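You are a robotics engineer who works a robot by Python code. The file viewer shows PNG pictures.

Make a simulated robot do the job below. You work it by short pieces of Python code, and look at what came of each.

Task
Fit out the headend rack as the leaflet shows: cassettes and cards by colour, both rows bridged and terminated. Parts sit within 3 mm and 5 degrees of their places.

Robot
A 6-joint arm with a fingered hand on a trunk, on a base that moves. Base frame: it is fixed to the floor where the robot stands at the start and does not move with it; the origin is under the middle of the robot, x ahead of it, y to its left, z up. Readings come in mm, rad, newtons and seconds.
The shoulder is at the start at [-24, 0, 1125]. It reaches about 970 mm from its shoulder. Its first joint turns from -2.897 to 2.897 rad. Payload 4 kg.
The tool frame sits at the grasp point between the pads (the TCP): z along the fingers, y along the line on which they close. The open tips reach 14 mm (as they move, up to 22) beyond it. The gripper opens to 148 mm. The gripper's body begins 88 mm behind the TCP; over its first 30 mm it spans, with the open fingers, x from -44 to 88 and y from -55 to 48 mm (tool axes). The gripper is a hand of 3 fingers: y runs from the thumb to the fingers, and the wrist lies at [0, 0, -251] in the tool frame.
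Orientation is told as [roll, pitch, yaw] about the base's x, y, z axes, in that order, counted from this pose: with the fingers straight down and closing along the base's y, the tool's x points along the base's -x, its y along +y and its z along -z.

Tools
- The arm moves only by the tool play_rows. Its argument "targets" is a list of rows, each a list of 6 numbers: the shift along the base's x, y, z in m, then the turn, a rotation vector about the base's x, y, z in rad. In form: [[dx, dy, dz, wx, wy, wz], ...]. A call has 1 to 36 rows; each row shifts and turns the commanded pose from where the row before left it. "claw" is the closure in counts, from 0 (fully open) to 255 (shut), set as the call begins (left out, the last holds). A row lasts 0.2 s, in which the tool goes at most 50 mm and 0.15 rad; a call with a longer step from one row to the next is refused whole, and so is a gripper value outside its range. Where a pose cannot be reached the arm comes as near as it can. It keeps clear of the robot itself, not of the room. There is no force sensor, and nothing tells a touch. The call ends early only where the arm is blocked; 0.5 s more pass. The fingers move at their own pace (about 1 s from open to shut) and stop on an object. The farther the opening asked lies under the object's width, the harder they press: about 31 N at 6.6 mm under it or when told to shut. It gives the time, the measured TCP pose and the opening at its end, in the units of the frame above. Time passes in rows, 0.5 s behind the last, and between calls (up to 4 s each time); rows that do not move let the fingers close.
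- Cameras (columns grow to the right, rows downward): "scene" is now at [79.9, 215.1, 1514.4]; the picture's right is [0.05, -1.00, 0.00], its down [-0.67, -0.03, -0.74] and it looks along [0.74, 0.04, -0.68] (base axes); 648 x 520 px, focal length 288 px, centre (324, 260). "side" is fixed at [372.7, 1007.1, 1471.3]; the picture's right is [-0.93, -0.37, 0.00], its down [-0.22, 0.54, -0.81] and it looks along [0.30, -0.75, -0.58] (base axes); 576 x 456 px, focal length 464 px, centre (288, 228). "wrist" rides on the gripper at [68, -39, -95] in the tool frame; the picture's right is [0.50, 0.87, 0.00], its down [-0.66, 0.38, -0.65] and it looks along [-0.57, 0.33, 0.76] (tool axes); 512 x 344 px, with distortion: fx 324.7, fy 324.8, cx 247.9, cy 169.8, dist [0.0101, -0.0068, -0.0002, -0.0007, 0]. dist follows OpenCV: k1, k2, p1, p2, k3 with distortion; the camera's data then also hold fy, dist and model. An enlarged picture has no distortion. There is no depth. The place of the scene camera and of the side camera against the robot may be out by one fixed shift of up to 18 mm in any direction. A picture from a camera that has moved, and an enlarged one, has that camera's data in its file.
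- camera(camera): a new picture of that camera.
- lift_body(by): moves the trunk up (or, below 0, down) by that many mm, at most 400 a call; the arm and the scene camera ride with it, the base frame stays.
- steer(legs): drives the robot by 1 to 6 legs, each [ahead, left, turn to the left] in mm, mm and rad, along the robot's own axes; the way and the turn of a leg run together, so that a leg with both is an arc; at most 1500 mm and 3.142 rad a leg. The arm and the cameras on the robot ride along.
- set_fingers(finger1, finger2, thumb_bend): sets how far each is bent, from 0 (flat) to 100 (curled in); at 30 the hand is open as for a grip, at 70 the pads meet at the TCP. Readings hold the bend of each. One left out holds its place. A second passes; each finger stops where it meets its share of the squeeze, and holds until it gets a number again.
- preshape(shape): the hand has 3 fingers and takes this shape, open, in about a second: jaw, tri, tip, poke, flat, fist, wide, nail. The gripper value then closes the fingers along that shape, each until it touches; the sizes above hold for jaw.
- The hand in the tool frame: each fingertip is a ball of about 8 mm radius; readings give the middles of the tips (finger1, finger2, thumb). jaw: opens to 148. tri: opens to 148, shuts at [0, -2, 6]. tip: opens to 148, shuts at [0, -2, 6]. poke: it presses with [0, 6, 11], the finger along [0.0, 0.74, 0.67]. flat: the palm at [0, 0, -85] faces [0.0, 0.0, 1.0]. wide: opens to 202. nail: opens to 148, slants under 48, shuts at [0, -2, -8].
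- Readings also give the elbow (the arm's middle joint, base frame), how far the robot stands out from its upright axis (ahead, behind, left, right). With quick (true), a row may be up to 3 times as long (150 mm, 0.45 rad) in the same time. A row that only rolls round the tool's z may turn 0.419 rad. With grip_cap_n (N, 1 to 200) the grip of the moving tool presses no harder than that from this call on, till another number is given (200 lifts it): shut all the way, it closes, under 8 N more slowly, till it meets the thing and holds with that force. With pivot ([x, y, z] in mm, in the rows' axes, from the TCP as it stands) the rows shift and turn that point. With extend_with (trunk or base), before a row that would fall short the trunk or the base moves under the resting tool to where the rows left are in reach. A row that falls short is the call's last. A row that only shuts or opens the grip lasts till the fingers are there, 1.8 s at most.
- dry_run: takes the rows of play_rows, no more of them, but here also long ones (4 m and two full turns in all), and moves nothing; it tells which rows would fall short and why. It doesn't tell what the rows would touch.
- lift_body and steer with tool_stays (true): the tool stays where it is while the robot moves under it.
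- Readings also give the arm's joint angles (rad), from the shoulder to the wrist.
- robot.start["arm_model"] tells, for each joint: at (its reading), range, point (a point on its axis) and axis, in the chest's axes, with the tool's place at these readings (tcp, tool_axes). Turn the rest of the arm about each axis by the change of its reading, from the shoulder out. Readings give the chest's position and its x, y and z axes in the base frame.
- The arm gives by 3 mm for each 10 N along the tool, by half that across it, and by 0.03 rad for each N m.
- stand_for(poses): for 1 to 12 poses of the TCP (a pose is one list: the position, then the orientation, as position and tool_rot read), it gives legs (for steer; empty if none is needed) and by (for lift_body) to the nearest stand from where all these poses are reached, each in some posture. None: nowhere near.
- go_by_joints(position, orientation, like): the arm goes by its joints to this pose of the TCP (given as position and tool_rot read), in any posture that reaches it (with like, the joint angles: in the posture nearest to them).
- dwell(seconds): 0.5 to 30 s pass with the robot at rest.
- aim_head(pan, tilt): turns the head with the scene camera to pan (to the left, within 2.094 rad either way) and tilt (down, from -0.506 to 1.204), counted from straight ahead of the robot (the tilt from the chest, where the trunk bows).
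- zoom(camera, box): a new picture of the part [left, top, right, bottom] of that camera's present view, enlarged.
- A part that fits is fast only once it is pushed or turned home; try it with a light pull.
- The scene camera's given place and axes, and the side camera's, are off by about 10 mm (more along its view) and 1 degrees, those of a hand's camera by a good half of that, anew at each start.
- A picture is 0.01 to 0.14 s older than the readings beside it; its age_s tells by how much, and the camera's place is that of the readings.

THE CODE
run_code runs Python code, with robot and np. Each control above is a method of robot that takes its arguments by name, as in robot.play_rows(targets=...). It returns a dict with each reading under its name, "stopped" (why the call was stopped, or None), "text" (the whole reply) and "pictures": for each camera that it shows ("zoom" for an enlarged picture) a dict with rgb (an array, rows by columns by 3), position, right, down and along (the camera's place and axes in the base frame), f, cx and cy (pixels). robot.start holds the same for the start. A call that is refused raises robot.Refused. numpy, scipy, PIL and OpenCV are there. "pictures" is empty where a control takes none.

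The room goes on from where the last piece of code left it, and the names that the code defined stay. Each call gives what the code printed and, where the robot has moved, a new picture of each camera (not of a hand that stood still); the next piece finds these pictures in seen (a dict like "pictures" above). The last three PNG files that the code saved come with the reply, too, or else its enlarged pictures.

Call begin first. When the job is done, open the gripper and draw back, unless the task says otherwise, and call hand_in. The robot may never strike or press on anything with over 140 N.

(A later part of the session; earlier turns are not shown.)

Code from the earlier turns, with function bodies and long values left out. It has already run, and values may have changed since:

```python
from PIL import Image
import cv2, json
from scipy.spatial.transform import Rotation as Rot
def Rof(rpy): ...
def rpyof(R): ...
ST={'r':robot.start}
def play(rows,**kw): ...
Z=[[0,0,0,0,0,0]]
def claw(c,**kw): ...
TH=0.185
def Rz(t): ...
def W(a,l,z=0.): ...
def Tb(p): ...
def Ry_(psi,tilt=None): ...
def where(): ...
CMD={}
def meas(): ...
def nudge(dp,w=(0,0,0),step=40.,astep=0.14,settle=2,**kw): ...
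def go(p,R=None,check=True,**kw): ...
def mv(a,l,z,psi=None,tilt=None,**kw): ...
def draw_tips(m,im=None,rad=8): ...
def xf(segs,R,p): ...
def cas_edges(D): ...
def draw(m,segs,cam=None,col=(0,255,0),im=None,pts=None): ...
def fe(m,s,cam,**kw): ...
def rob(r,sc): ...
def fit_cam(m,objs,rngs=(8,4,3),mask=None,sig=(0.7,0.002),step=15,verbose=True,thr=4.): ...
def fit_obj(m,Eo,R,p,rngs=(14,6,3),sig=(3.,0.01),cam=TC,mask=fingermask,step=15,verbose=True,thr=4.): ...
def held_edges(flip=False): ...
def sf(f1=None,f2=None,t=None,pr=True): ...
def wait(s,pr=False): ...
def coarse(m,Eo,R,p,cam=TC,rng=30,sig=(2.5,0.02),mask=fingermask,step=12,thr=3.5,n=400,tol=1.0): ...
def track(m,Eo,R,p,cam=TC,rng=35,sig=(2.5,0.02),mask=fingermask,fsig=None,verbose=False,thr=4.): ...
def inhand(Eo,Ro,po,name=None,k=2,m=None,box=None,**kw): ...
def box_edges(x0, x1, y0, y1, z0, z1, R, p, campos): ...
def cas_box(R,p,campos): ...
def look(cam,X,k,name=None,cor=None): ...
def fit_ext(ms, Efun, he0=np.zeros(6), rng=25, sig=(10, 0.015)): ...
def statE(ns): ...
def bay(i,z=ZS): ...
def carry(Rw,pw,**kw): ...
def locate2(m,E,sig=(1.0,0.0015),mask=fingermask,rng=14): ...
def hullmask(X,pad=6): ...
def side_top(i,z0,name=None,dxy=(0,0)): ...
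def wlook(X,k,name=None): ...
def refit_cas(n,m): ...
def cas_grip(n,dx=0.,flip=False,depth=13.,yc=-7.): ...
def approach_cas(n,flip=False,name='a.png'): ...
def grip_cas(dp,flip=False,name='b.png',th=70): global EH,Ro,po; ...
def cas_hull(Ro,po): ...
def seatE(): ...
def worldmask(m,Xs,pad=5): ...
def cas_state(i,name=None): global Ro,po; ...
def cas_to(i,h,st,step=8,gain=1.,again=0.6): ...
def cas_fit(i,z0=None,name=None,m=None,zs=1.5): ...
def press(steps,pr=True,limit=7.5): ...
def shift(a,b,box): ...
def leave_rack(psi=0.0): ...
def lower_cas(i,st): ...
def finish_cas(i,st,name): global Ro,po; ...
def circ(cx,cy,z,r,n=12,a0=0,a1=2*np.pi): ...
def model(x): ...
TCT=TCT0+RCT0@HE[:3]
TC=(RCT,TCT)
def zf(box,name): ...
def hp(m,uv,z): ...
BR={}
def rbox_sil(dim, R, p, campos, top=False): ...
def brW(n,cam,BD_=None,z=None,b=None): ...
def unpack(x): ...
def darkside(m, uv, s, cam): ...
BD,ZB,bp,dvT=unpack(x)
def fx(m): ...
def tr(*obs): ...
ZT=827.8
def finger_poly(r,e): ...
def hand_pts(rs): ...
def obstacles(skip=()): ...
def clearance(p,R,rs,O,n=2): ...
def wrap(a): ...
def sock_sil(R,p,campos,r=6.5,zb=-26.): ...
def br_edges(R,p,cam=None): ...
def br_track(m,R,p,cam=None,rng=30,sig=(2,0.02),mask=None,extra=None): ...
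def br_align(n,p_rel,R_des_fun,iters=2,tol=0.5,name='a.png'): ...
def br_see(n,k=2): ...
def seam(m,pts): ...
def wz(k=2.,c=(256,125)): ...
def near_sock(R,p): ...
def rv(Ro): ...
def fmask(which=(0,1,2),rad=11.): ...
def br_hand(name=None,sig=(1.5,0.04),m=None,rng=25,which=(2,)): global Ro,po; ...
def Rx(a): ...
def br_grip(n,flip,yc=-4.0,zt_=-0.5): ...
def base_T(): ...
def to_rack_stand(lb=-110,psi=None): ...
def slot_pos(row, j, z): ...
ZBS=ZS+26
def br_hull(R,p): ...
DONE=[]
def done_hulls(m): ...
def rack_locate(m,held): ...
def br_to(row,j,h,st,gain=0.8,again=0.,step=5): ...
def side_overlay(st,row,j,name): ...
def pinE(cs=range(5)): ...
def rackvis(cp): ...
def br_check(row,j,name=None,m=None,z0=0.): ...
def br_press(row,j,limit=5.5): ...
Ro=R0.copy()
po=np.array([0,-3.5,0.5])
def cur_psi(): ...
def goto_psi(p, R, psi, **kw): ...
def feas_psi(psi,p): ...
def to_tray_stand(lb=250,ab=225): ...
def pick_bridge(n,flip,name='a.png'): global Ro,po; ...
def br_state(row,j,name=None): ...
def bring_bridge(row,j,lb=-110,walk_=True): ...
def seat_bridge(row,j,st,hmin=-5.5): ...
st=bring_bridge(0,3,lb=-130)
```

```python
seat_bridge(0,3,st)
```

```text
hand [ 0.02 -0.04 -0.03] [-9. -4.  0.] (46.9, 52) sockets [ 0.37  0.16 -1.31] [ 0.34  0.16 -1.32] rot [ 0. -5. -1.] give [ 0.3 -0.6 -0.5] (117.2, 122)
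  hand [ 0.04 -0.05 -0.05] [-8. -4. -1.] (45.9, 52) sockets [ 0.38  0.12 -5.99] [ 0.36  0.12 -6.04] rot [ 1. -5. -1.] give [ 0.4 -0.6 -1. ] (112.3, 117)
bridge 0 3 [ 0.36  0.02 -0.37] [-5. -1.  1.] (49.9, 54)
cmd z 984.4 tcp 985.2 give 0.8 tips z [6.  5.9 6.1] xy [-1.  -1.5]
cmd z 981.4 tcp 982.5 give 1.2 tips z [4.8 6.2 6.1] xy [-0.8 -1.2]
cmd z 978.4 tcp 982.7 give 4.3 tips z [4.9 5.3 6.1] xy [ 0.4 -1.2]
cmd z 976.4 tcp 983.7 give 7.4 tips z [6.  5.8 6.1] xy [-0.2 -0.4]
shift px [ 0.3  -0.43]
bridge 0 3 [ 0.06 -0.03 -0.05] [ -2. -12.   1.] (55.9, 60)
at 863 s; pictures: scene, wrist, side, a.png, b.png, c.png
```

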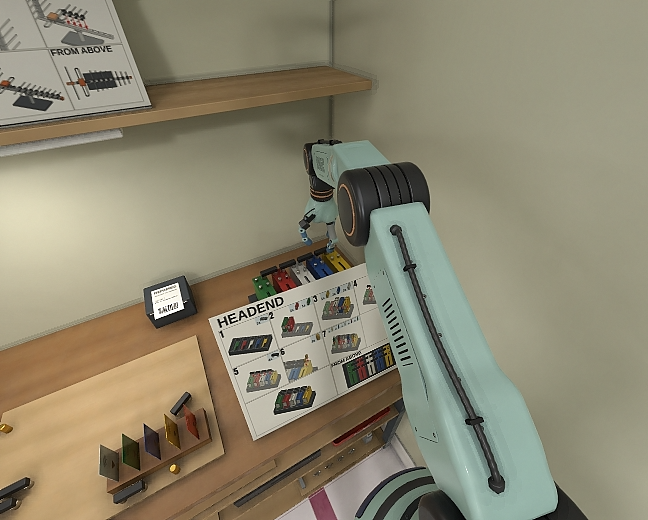

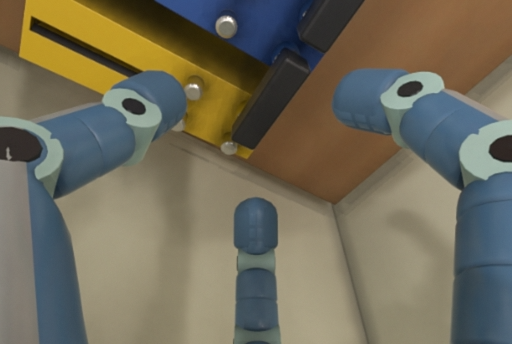

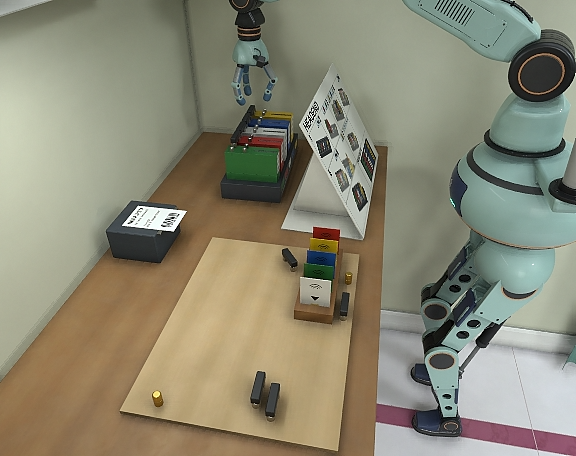

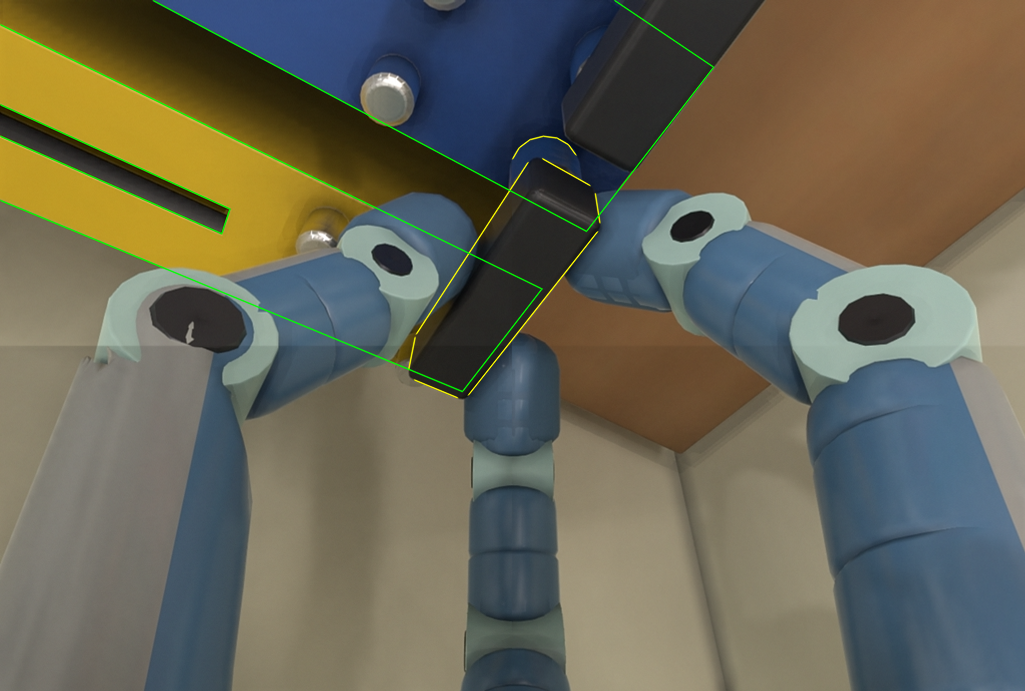

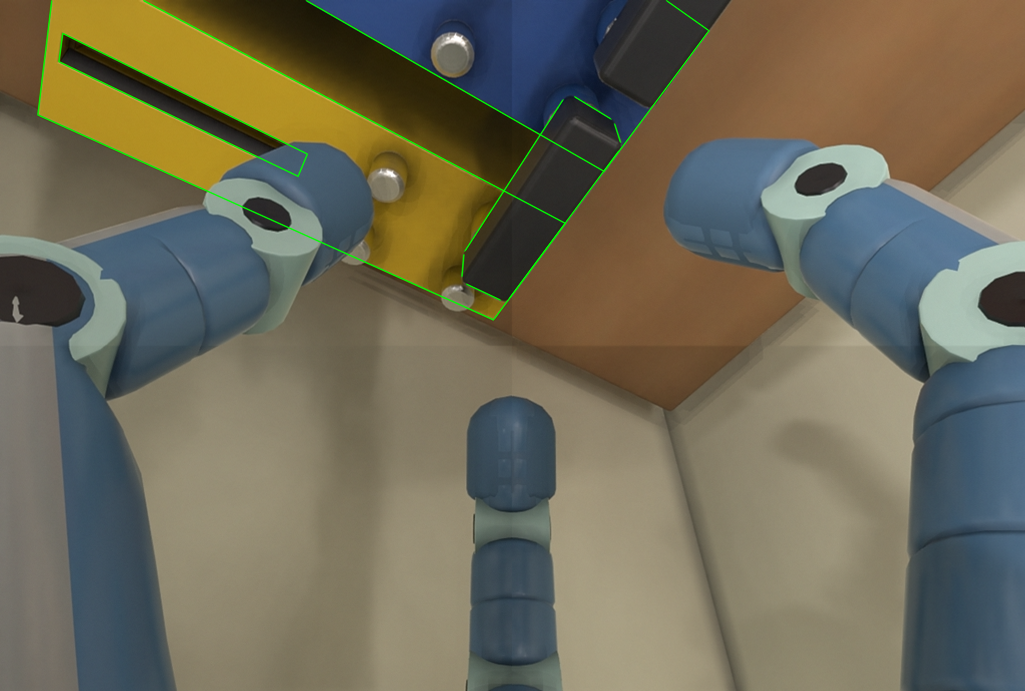

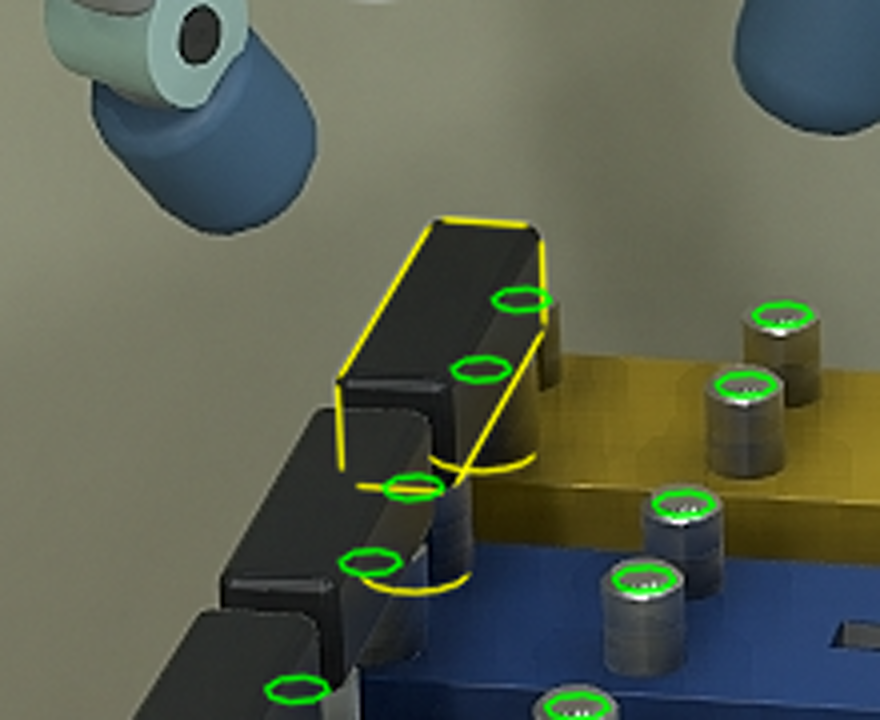

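```python
def end_grip(n,sgn,x=0.,gap=2.5,zt_=-0.3):
    b=BR[n]; R=Rof([0,0,b[2]-np.pi/2+(0 if sgn>0 else np.pi)])
    return np.r_[b[:2],ZB]-R@np.array([x,-26.5-gap,zt_]),R
for n,s,x in [('near',-1,0),('near',1,0),('f',1,0),('f',1,-3),('f',1,3),('f',-1,0),('g',-1,0),('g',1,0)]:
    p,R=end_grip(n,s,x); print(n,s,x,round(wrap(rpyof(R)[2]-TH),2),clearance(p,R,[10,10,68],obstacles([n]),3))
to_tray_stand()
def br_see(n,k=2,c=(256,86)):
    m=wz(k,c); pt,Rt=meas()
    Ro,po=br_track(m,Rt.T@Rz(BR[n][2]),Rt.T@(np.r_[BR[n][:2],ZB]-pt),sig=([2,2,0.5],[0.002,0.002,0.03]),mask=fmask())
    pw=pt+Rt@po;Rw=Rt@Ro; old=BR[n].copy(); BR[n]=np.r_[pw[:2],old[2]+wrap(np.arctan2(Rw[1,0],Rw[0,0])-old[2])]
    print(n,'moved',(BR[n]-old).round(3),'z',pw[2].round(1),m['score'])
    return m,pt,Rt,Ro,po
def end_approach(n,sgn,x=0.):
    global Ro,po
    sf(69,69,38)
    p,R=end_grip(n,sgn,x); psi=feas_psi(wrap(rpyof(R)[2]-TH),p); assert psi is not None
    goto_psi(np.r_[p[:2],965],R,psi); go(p+[0,0,34],R,step=20,settle=4)
    for h in (24,None):
        m,pt,Rt,Ro,po=br_see(n,1.5,(200,110)); p,R=end_grip(n,sgn,x)
        Image.fromarray(draw_tips(m,draw(m,xf(br_edges(Ro,po),Ro,po),TC))).save('a.png')
        assert m['score'][0]>0.55*m['score'][1]
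        if h: nudge(p+[0,0,h]-pt,Rot.from_matrix(R@Rt.T).as_rotvec()*0.7,step=8,settle=3)
    print('left to go',Tb(p-pt)); return p-pt
dp=end_approach('near',-1)
```

```text
near -1 0 0.04 [(8.2, 'mid'), (126.3, 't1'), (129.4, 'holder')]
near 1 0 -3.1 [(-5.3, 'mid'), (121.7, 't1'), (123.4, 'holder')]
f 1 0 0.0 [(-4.6, 'holder'), (10.8, 'card_white'), (14.4, 'card_green')]
f 1 -3 0.0 [(-1.8, 'holder'), (12.3, 'card_white'), (17.4, 'card_green')]
f 1 3 0.0 [(-7.0, 'holder'), (9.3, 'card_white'), (11.5, 'card_green')]
f -1 0 -3.14 [(-7.1, 'card_blue'), (-4.9, 'holder'), (10.5, 'card_green')]
g -1 0 -2.51 [(1.3, 'holder'), (14.0, 'card_yellow'), (17.8, 'card_blue')]
g 1 0 0.63 [(-10.0, 'card_yellow'), (-5.9, 'holder'), (22.2, 'card_blue')]
base [218.862 245.327] 0.172 t 873.1
sf 69 69 38 [[29.2, 16.2, 8.9], [-28.6, 15.9, 10.3], [-0.1, -60.8, 7.4]] [55.0, 56.0, 45.0] 67.4
near moved [ 1.122 -0.412  0.   ] z 853.4 (50.3, 58)
near moved [ 0.597 -0.137  0.004] z 854.0 (57.3, 62)
left to go [ -0.486  -1.169 -24.291]
at 882 s; pictures: scene, wrist, side, a.png
```

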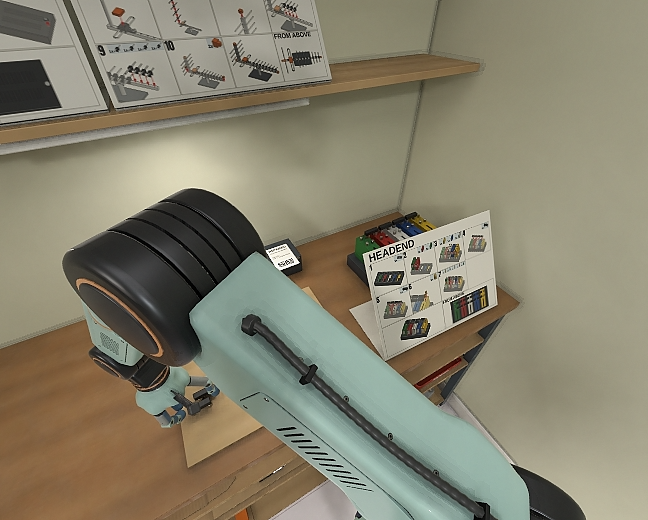

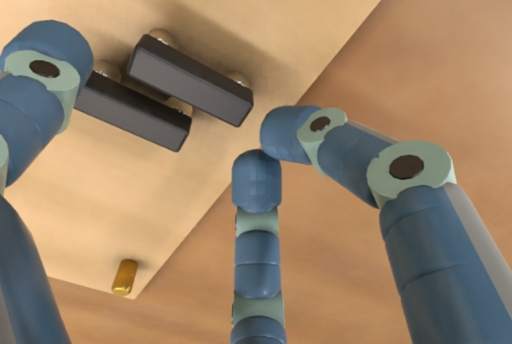

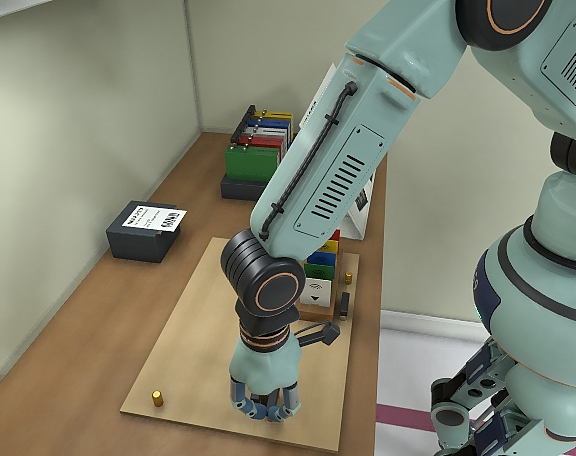

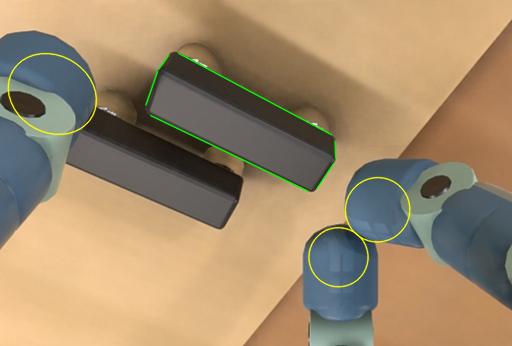

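```python
def end_hand(name=None,sig=(1.5,0.03)):
    global Ro,po
    m=wz(1.5,(215,115)); Ro,po=br_track(m,Ro,po,sig=sig,mask=fmask((2,)),rng=22)
    print('in hand',po.round(2),(Rot.from_matrix(Ro@RoN.T).as_rotvec()*1000).round(0),m['score'],ST['r']['fingertips'])
    if name: Image.fromarray(cv2.resize(draw(m,xf(br_edges(Ro,po),Ro,po),TC,pts=m['pts']),None,fx=1.6,fy=1.6,interpolation=cv2.INTER_CUBIC)).save(name)
    return m
def end_close(n,sgn,dp,x=0.):
    global Ro,po,RoN
    p,R=end_grip(n,sgn,x); RoN=R.T@Rz(BR[n][2])
    nudge(np.r_[dp[:2]*0.7,dp[2]],step=6,settle=3)
    Ro=RoN.copy(); po=np.array([x,-29,-0.3]); m=end_hand('a.png',sig=(1.5,0.004)); assert m['score'][0]>0.55*m['score'][1]
    sf(t=41); sf(t=43.5); sf(t=46.5); wait(0.6); po=po+[0,2.5,0]; end_hand()
    nudge([0,0,6],step=3,settle=3); m=end_hand('b.png')
    return m
m=end_close('near',-1,dp)
```

```text
in hand [ -1.98 -29.94   1.27] [-8. -1.  6.] (57.6, 70) [[8.7, 5.1, 6.4], [-9.6, 4.8, 6.4], [-0.6, -69.9, 5.7]]
sf None None 41 [[8.7, 5.1, 6.4], [-9.6, 4.8, 6.4], [-0.3, -64.2, 6.2]] [69.0, 69.0, 42.0] 54.1
sf None None 43.5 [[8.7, 5.1, 6.4], [-9.6, 4.8, 6.4], [-0.2, -58.9, 4.8]] [69.0, 69.0, 45.0] 49.0
sf None None 46.5 [[9.2, 6.5, 6.4], [-8.9, 6.8, 6.6], [0.7, -55.2, 6.0]] [68.0, 68.0, 45.0] 46.9
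in hand [ -2.04 -25.41   1.14] [-81.   2. -41.] (54.0, 61) [[9.2, 6.5, 6.4], [-8.9, 6.8, 6.6], [0.7, -55.2, 6.0]]
in hand [ -1.21 -24.34  -0.76] [13. 35.  3.] (55.8, 61) [[9.2, 6.5, 6.4], [-8.9, 6.8, 6.6], [0.7, -55.2, 6.0]]
at 890 s; pictures: scene, wrist, side, a.png, b.png
```

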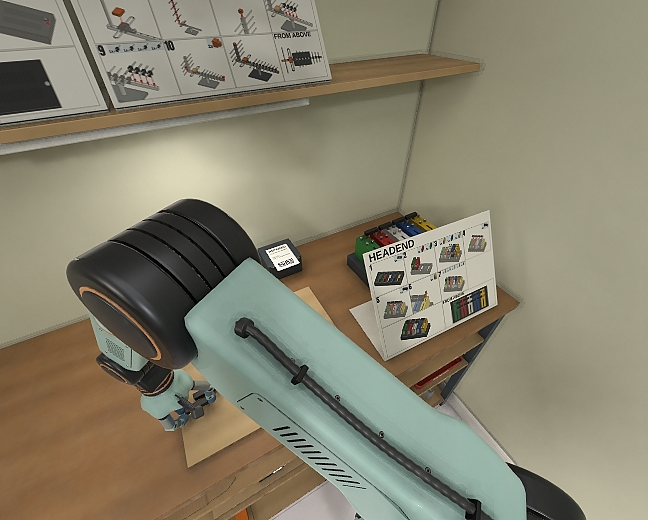

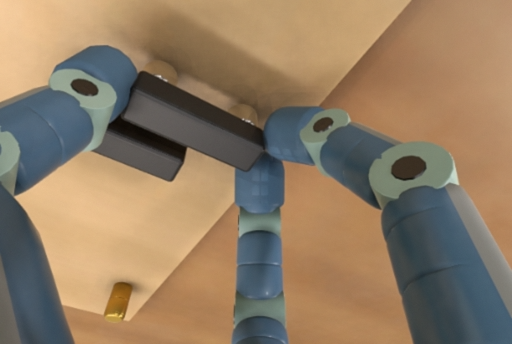

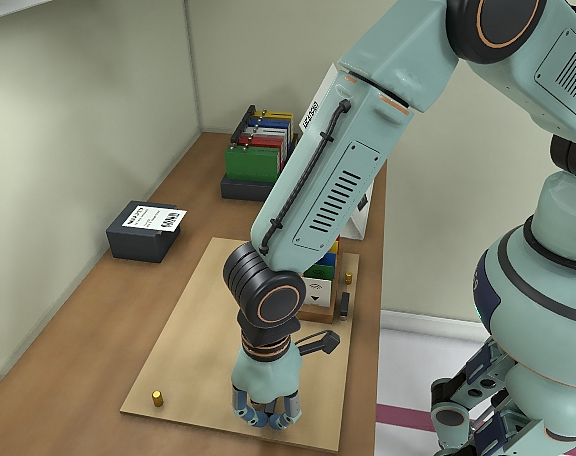

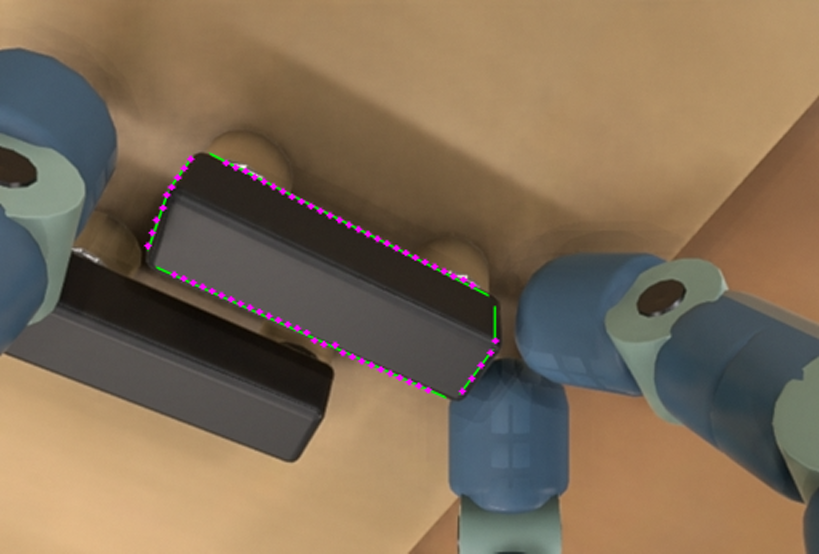

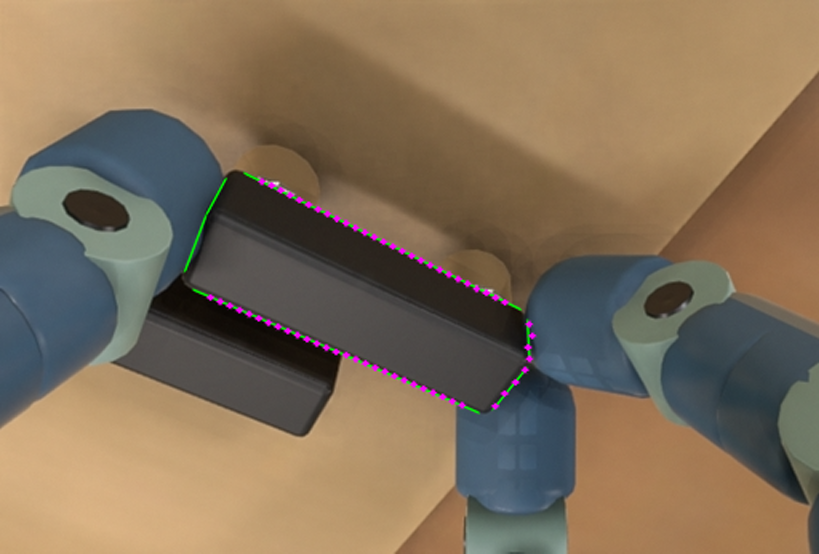

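```python
def end_hand(name=None,sig=(1.5,0.02)):
    global Ro,po
    m=wz(1.5,(215,115)); Ro,po=br_track(m,Ro,po,sig=sig,mask=fmask((2,),9),rng=22,extra=lambda R,p: sock_sil(R,p,TCT))
    print('in hand',po.round(2),(Rot.from_matrix(Ro@RoN.T).as_rotvec()*1000).round(0),m['score'],ST['r']['fingertips'])
    if name: Image.fromarray(cv2.resize(draw(m,xf(br_edges(Ro,po)+sock_sil(Ro,po,TCT),Ro,po),TC,pts=m['pts']),None,fx=1.6,fy=1.6,interpolation=cv2.INTER_CUBIC)).save(name)
    return m
def end_put(n,a,l,psi,zhigh=900,via=None):
    global Ro,po
    sf(t=47.5); nudge([0,0,zhigh-CMD['p'][2]],step=12,settle=2); m=end_hand('a.png'); assert m['score'][0]>0.55*m['score'][1]
    R=Ry_(psi); p=W(a,l,ZB)-R@po
    if via is not None: go(np.r_[via,zhigh],None,step=25)
    go(np.r_[p[:2],zhigh],R,step=25); go(p+[0,0,8],R,step=12,settle=3)
    m=end_hand(); pt,Rt=meas(); low=min((pt+Rt@(po+Ro@[sx*18,0,-26]))[2] for sx in (-1,1))
    nudge([0,0,ZT-0.6-low],step=3,settle=3); end_hand()
    sf(t=39); wait(0.5); nudge(R@[0,2.5,0],step=2,settle=2); nudge([0,0,28],step=7,settle=3)
    Rw=Rt@Ro; pw=pt+Rt@po; BR[n]=np.r_[pw[:2],np.arctan2(Rw[1,0],Rw[0,0])]
    m,pt,Rt,R1,p1=br_see(n,1.5,(200,110)); Image.fromarray(draw(m,xf(br_edges(R1,p1),R1,p1),TC)).save('b.png')
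Ro=RoN.copy()
end_put('near',790,400,0.0)
```

```text
sf None None 47.5 [[8.7, 4.7, 5.6], [-9.1, 4.4, 5.8], [0.2, -56.5, 5.9]] [69.0, 69.0, 45.0] 47.4
in hand [ -1.25 -25.95  -1.07] [22. 25. 27.] (79.2, 87) [[8.7, 4.7, 5.6], [-9.1, 4.4, 5.8], [0.2, -56.5, 5.9]]
in hand [ -1.53 -26.14  -0.83] [10. 30. 20.] (78.1, 86) [[8.7, 4.7, 5.6], [-9.1, 4.4, 5.8], [0.2, -56.5, 5.9]]
in hand [ -0.73 -26.1   -1.28] [ 15. -43.  25.] (70.1, 87) [[8.7, 4.7, 5.6], [-9.1, 4.4, 5.8], [0.2, -56.5, 5.9]]
sf None None 39 [[8.7, 4.7, 5.6], [-8.0, 1.7, 4.5], [-0.2, -66.0, 5.2]] [69.0, 70.0, 42.0] 56.9
near moved [-0.578 -5.838  0.006] z 853.2 (60.9, 62)
at 903 s; pictures: scene, wrist, side, a.png, b.png
```

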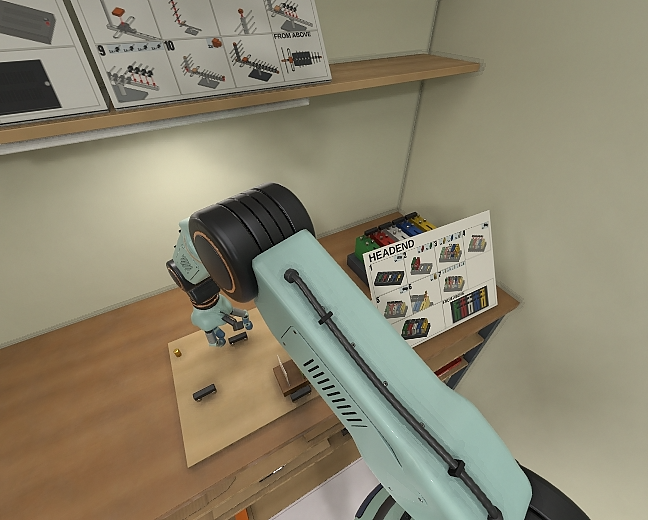

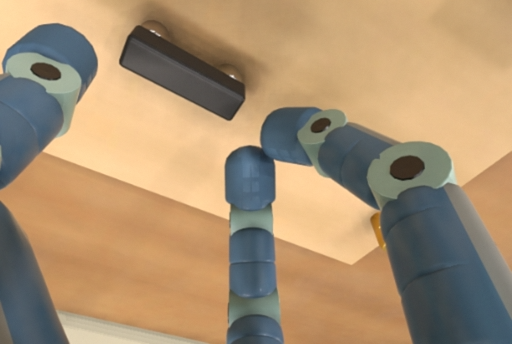

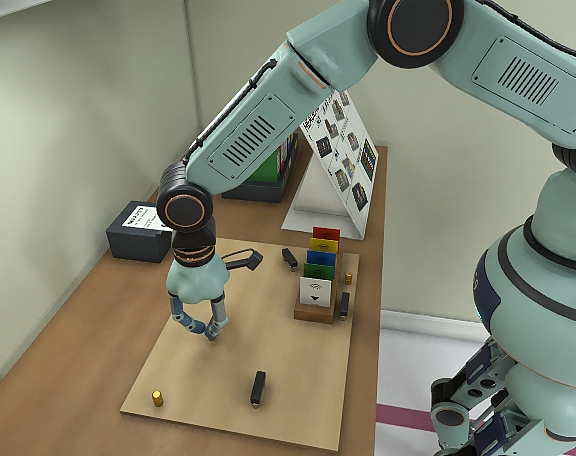

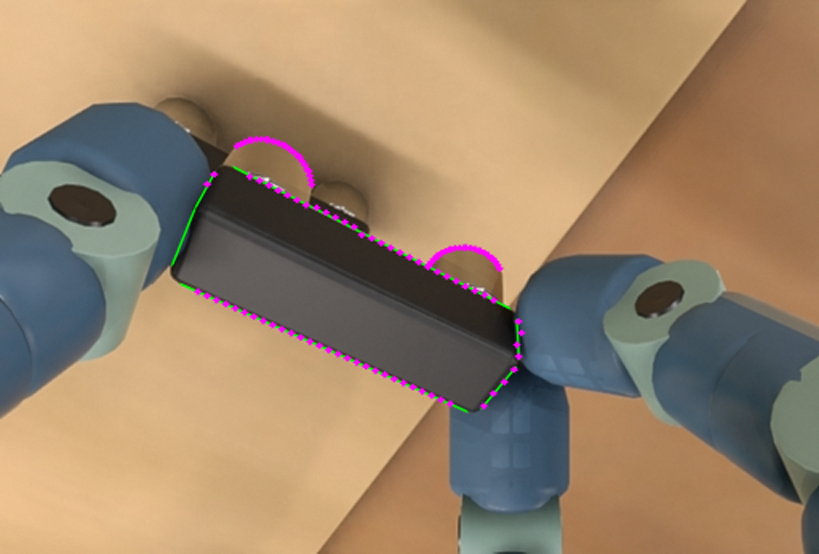

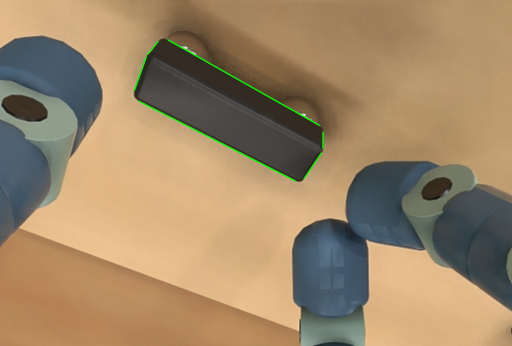

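```python
import inspect
names=[n for n,v in globals().items() if callable(v) and getattr(v,'__module__',None) in ('__main__',None) ]
robot.preshape(shape='tip') if False else None
where()
p=Tb(CMD['p']); mv(p[0],p[1],930,step=20)
pick_bridge('near',0)
where()
```

```text
T [790.1 427.7 879.4] rpy [ 0.001 -0.004 -0.004] w 59.5 q [-0.316, 0.908, 0.0, 1.389, -0.028, 0.778, -1.237] t 903.2
clear [(89.1, 'holder'), (92.6, 'mid')]
near moved [0.646 0.283 0.002] z 853.2 (57.6, 62)
near moved [-0.991  0.467 -0.001] z 853.0 (69.1, 73)
in hand [ 1.11 -2.87  1.01] [50. -4.  2.] (75.4, 92) [[25.2, 14.3, 6.0], [-24.6, 13.8, 6.3], [0.1, -27.8, 5.4]]
in hand [-1.46 -3.13  0.19] [54. -9.  4.] (74.7, 91) [[25.2, 14.3, 6.0], [-24.6, 13.8, 6.3], [0.1, -27.8, 5.4]]
sf 64.5 64.5 67.5 [[16.2, 10.5, 6.3], [-17.5, 11.0, 5.1], [-0.1, -16.5, 6.1]] [63.0, 64.0, 67.0] 15.5
in hand [-1.09 -2.86 -0.02] [58. -6. -6.] (65.6, 71) [[15.9, 9.6, 7.6], [-17.5, 11.0, 5.1], [-0.1, -16.5, 6.1]]
in hand [-1.08 -2.84  0.01] [54. -8. -7.] (65.0, 71) [[15.9, 9.6, 7.6], [-17.5, 11.0, 5.1], [-0.1, -16.5, 6.1]]
T [793.1 395.8 913.4] rpy [ 0.054  0.    -1.593] w 16.0 q [-0.269, 0.806, 0.0, 1.485, -0.049, 0.735, 0.319] t 923.5
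at 924 s; pictures: scene, wrist, side, a.png
```

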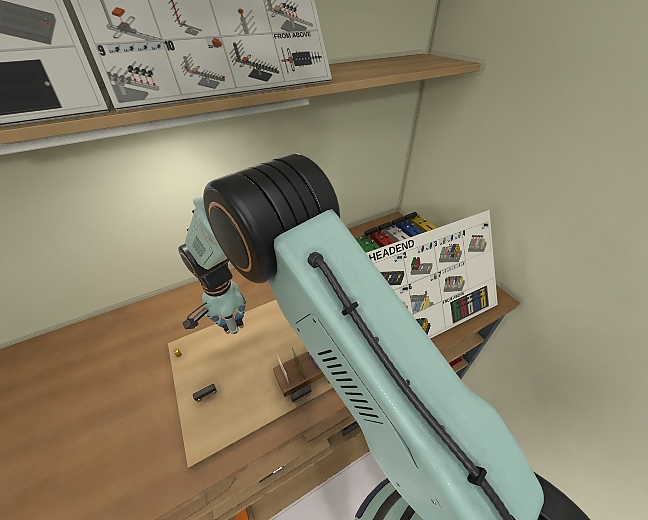

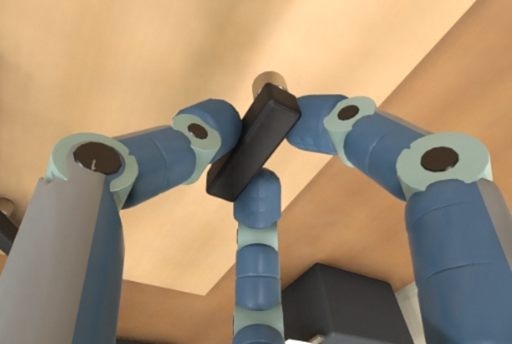

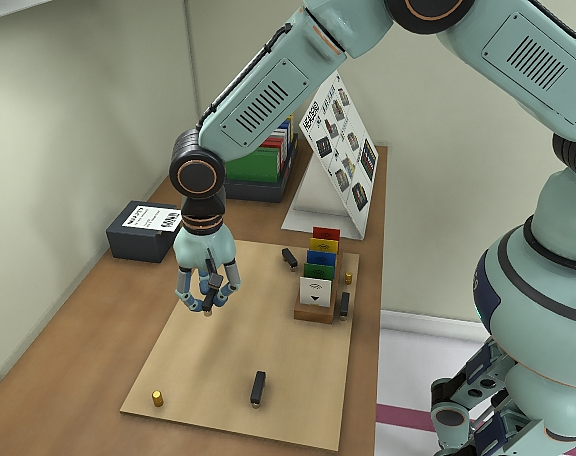

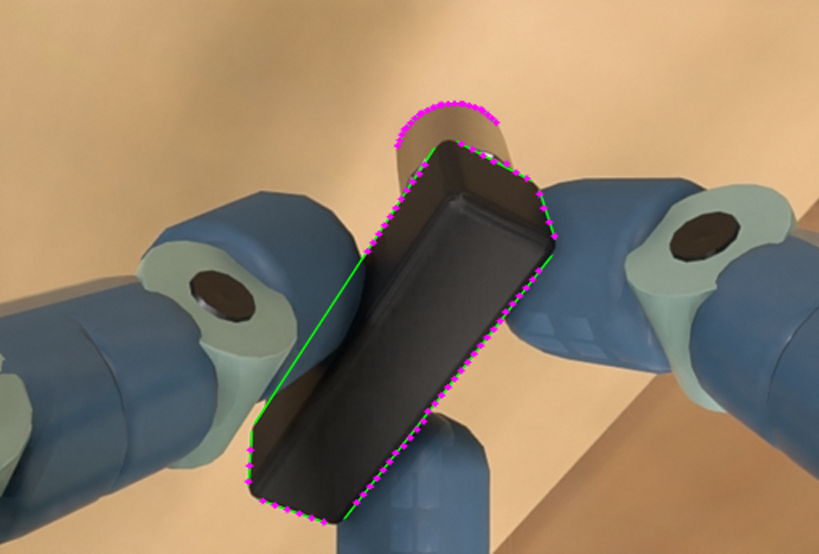

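```python
st=bring_bridge(1,3,lb=-130)
where()
```

```text
base [ 244.739 -133.395] 0.179 t 931.9
in hand [-1.3  -2.51  0.67] [ 60. -15.  -3.] (62.1, 71) [[15.9, 9.6, 7.6], [-17.5, 11.0, 5.1], [-0.1, -16.5, 6.1]]
  hand [ 0.06 -0.01 -0.17] [-4. -1.  2.] (47.1, 53) sockets [ 1.26  0.25 14.34] [ 1.31  0.25 14.43] rot [-2.  2.  1.] give [ 1.3  0.3 -0.6] (127.6, 131)
  hand [ 0.01 -0.09 -0.03] [-11.  -4.   1.] (49.5, 53) sockets [ 0.02 -0.4   8.94] [ 0.08 -0.4   8.81] rot [ 3. -3.  2.] give [ 1.  -0.2  0.3] (126.6, 130)
  hand [ 0.05 -0.09 -0.12] [-5. -2.  0.] (48.2, 53) sockets [0.43 0.04 4.51] [0.48 0.04 4.32] rot [ 5. -3.  1.] give [ 1.5 -0.1 -0.3] (125.6, 132)
T [ 864.9 -285.   979.9] rpy [ 0.062  0.017 -1.537] w 15.9 q [0.243, 0.82, 0.0, 1.227, 0.061, 0.974, -0.314] t 942.8
at 943 s; pictures: scene, wrist, side, a.png, b.png
```

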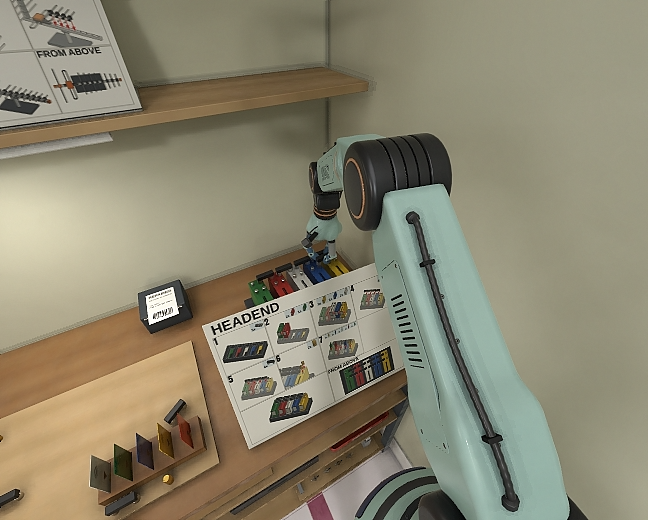

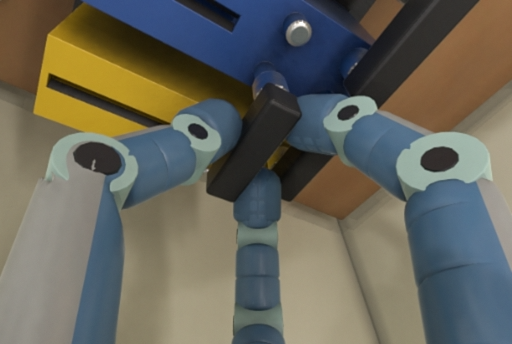

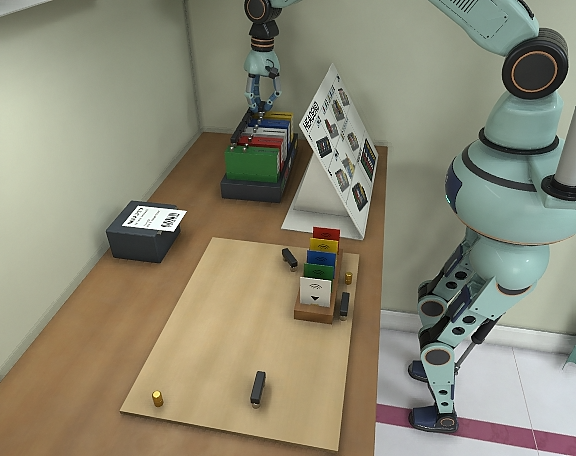

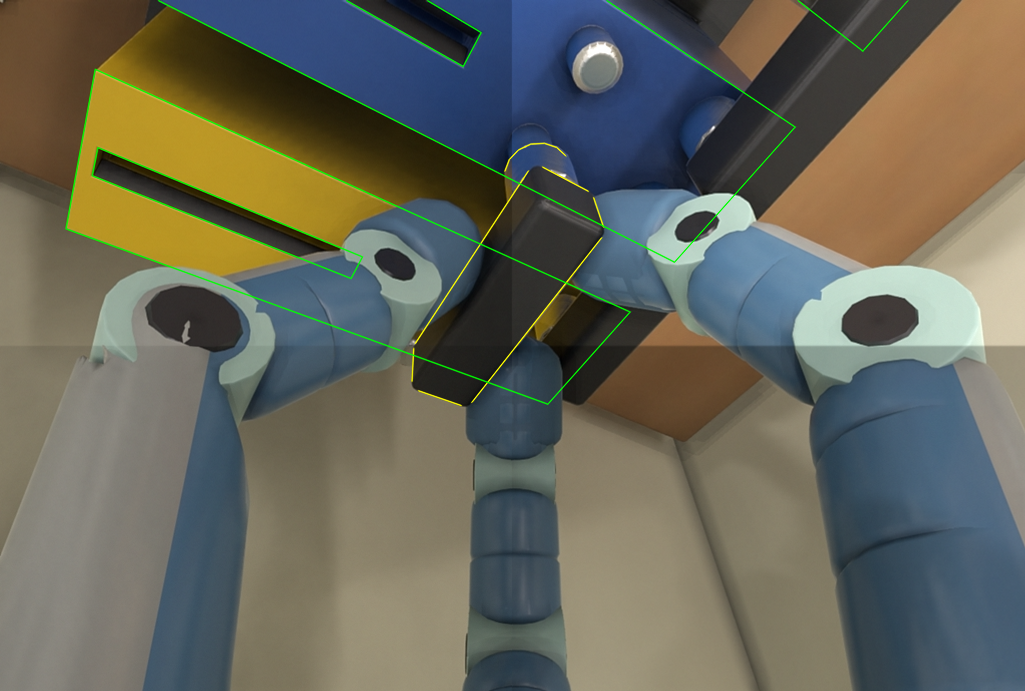

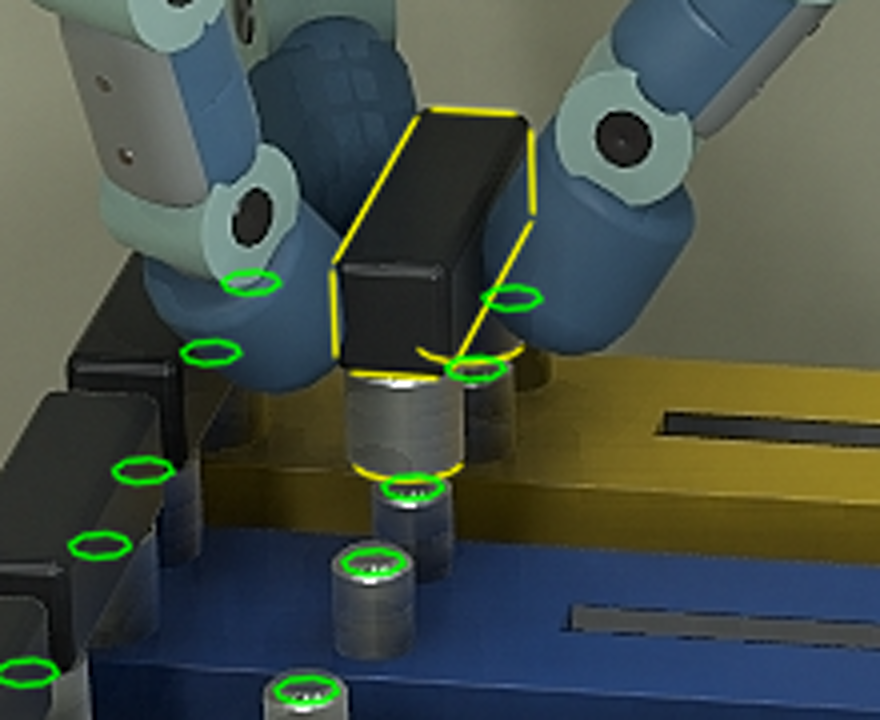

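```python
row,j=1,3
br_to(row,j,-0.5,st,gain=0.5,step=2.5); st=br_state(row,j)
assert st['slip']<1.2
br_to(row,j,-3.5,st,gain=0.3,step=2.5); st=br_state(row,j,'a.png'); side_overlay(st,row,j,'b.png')
```

```text
hand [ 0.05 -0.03 -0.12] [ 0. -0.  1.] (48.5, 53) sockets [ 0.17 -0.76 -1.07] [ 0.22 -0.76 -1.28] rot [ 6. -3.  1.] give [ 1.4 -0.9 -1. ] (128.8, 132)
  hand [ 0.05 -0.12 -0.09] [-7. -3. -0.] (48.6, 53) sockets [-0.62 -0.2  -2.81] [-0.56 -0.2  -2.96] rot [ 4. -5.  2.] give [ 0.7 -0.5 -0.4] (130.1, 134)
at 946 s; pictures: scene, wrist, side, a.png, b.png
```

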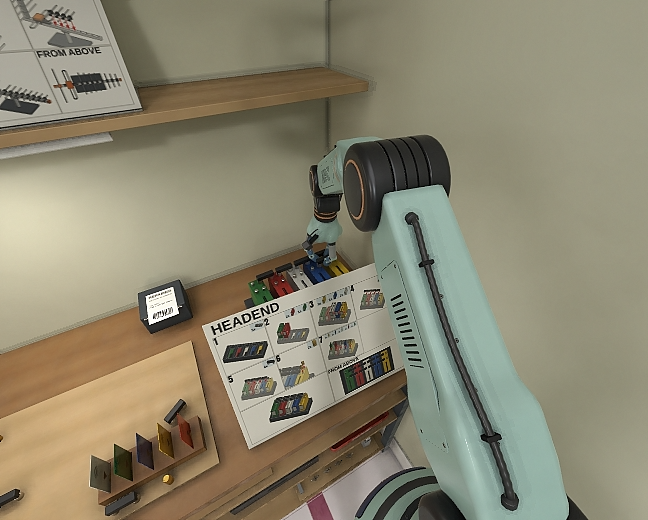

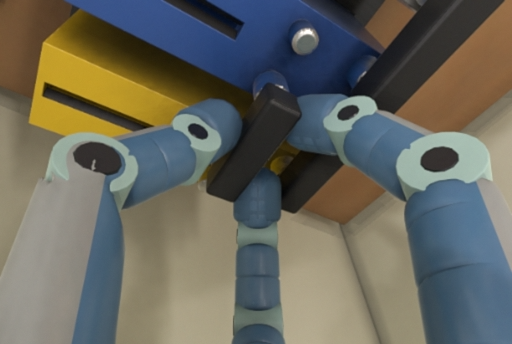

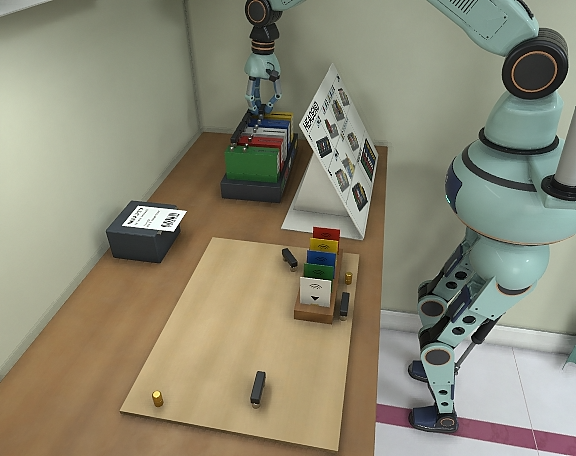

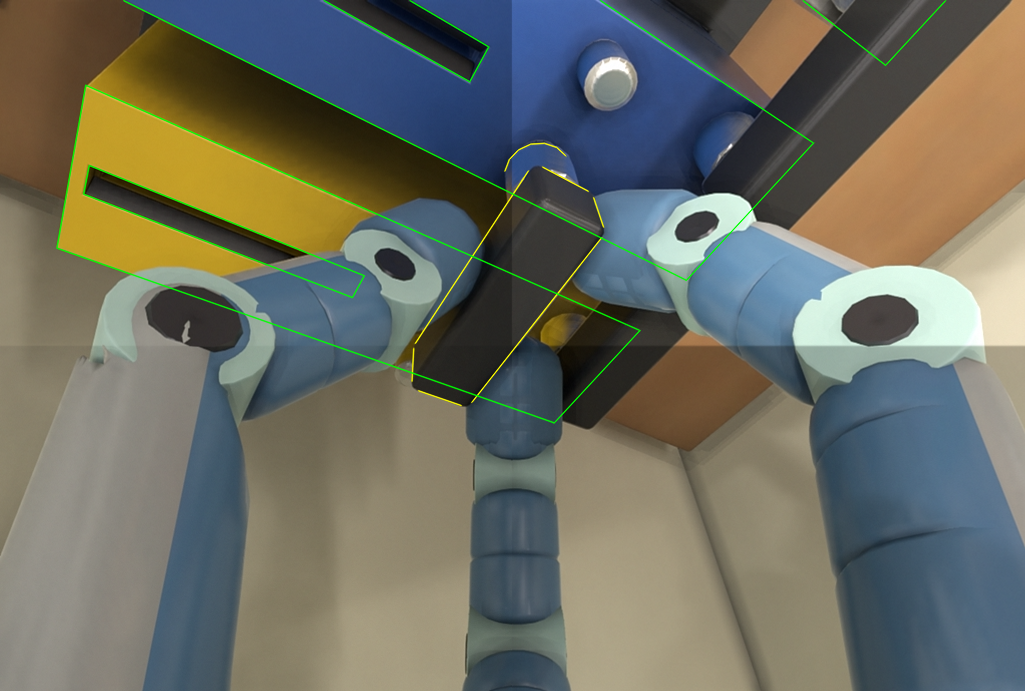

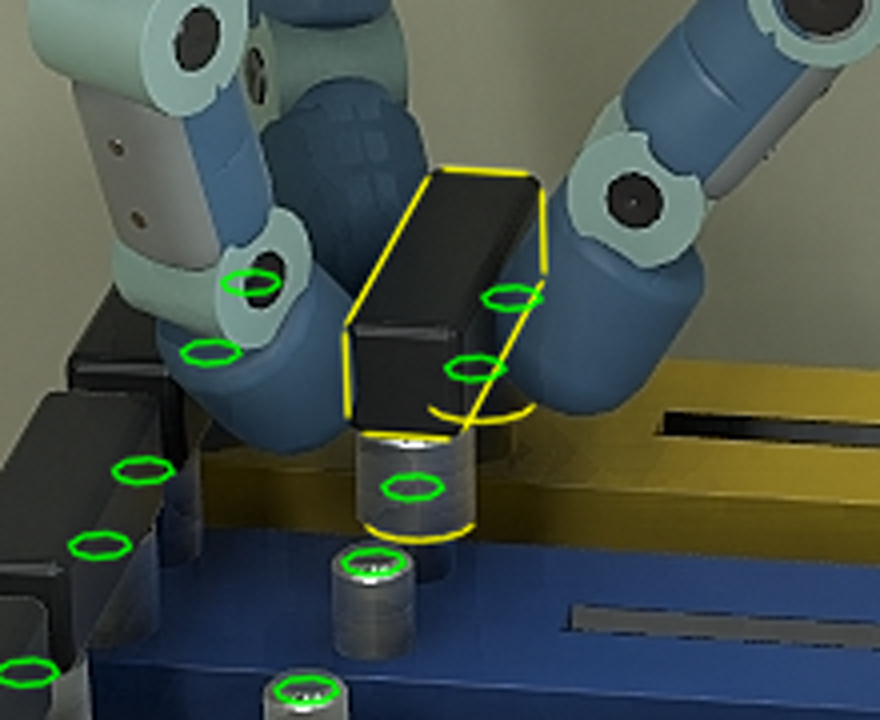

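```python
br_to(row,j,-4.3,st,gain=0.3,step=2.5); st=br_state(row,j)
assert st['slip']<1.2
sf(62.5,62.5,61); wait(0.5); nudge([0,0,22],step=8,settle=3)
s=br_check(row,j,'a.png'); assert abs(s['pw'][2]-ZBS)<2
br_press(row,j); DONE.append((row,j))
claw(150); play(Z*3); s=br_check(row,j,'b.png'); side_overlay(s,row,j,'c.png')
```

```text
hand [ 0.09 -0.2  -0.34] [-7. -3. -2.] (48.1, 53) sockets [-0.02  0.46 -4.31] [ 0.03  0.46 -4.5 ] rot [ 5. -4.  1.] give [ 1.1  0.1 -0.5] (131.8, 134)
sf 62.5 62.5 61 [[19.0, 10.8, 5.5], [-18.8, 11.1, 5.9], [0.1, -25.2, 6.3]] [62.0, 62.0, 61.0] 26.1
bridge 1 3 [ 0.22 -0.04 -0.7 ] [-14.   5.   1.] (47.9, 54)
cmd z 984.4 tcp 984.5 give 0.2 tips z [6.9 5.4 6.2] xy [ 0.6 -0. ]
cmd z 981.4 tcp 983.0 give 1.7 tips z [6.9 6.5 6.2] xy [ 1.3 -0.8]
cmd z 978.4 tcp 983.1 give 4.8 tips z [4.6 6.5 6.2] xy [ 1.7 -1.1]
cmd z 976.4 tcp 984.0 give 7.6 tips z [6.5 5.8 6.2] xy [ 2.2 -1.4]
shift px [-0.14 -0.61]
bridge 1 3 [ 0.24 -0.25 -0.49] [-8. -5.  3.] (54.4, 59)
at 964 s; pictures: scene, wrist, side, a.png, b.png, c.png
```

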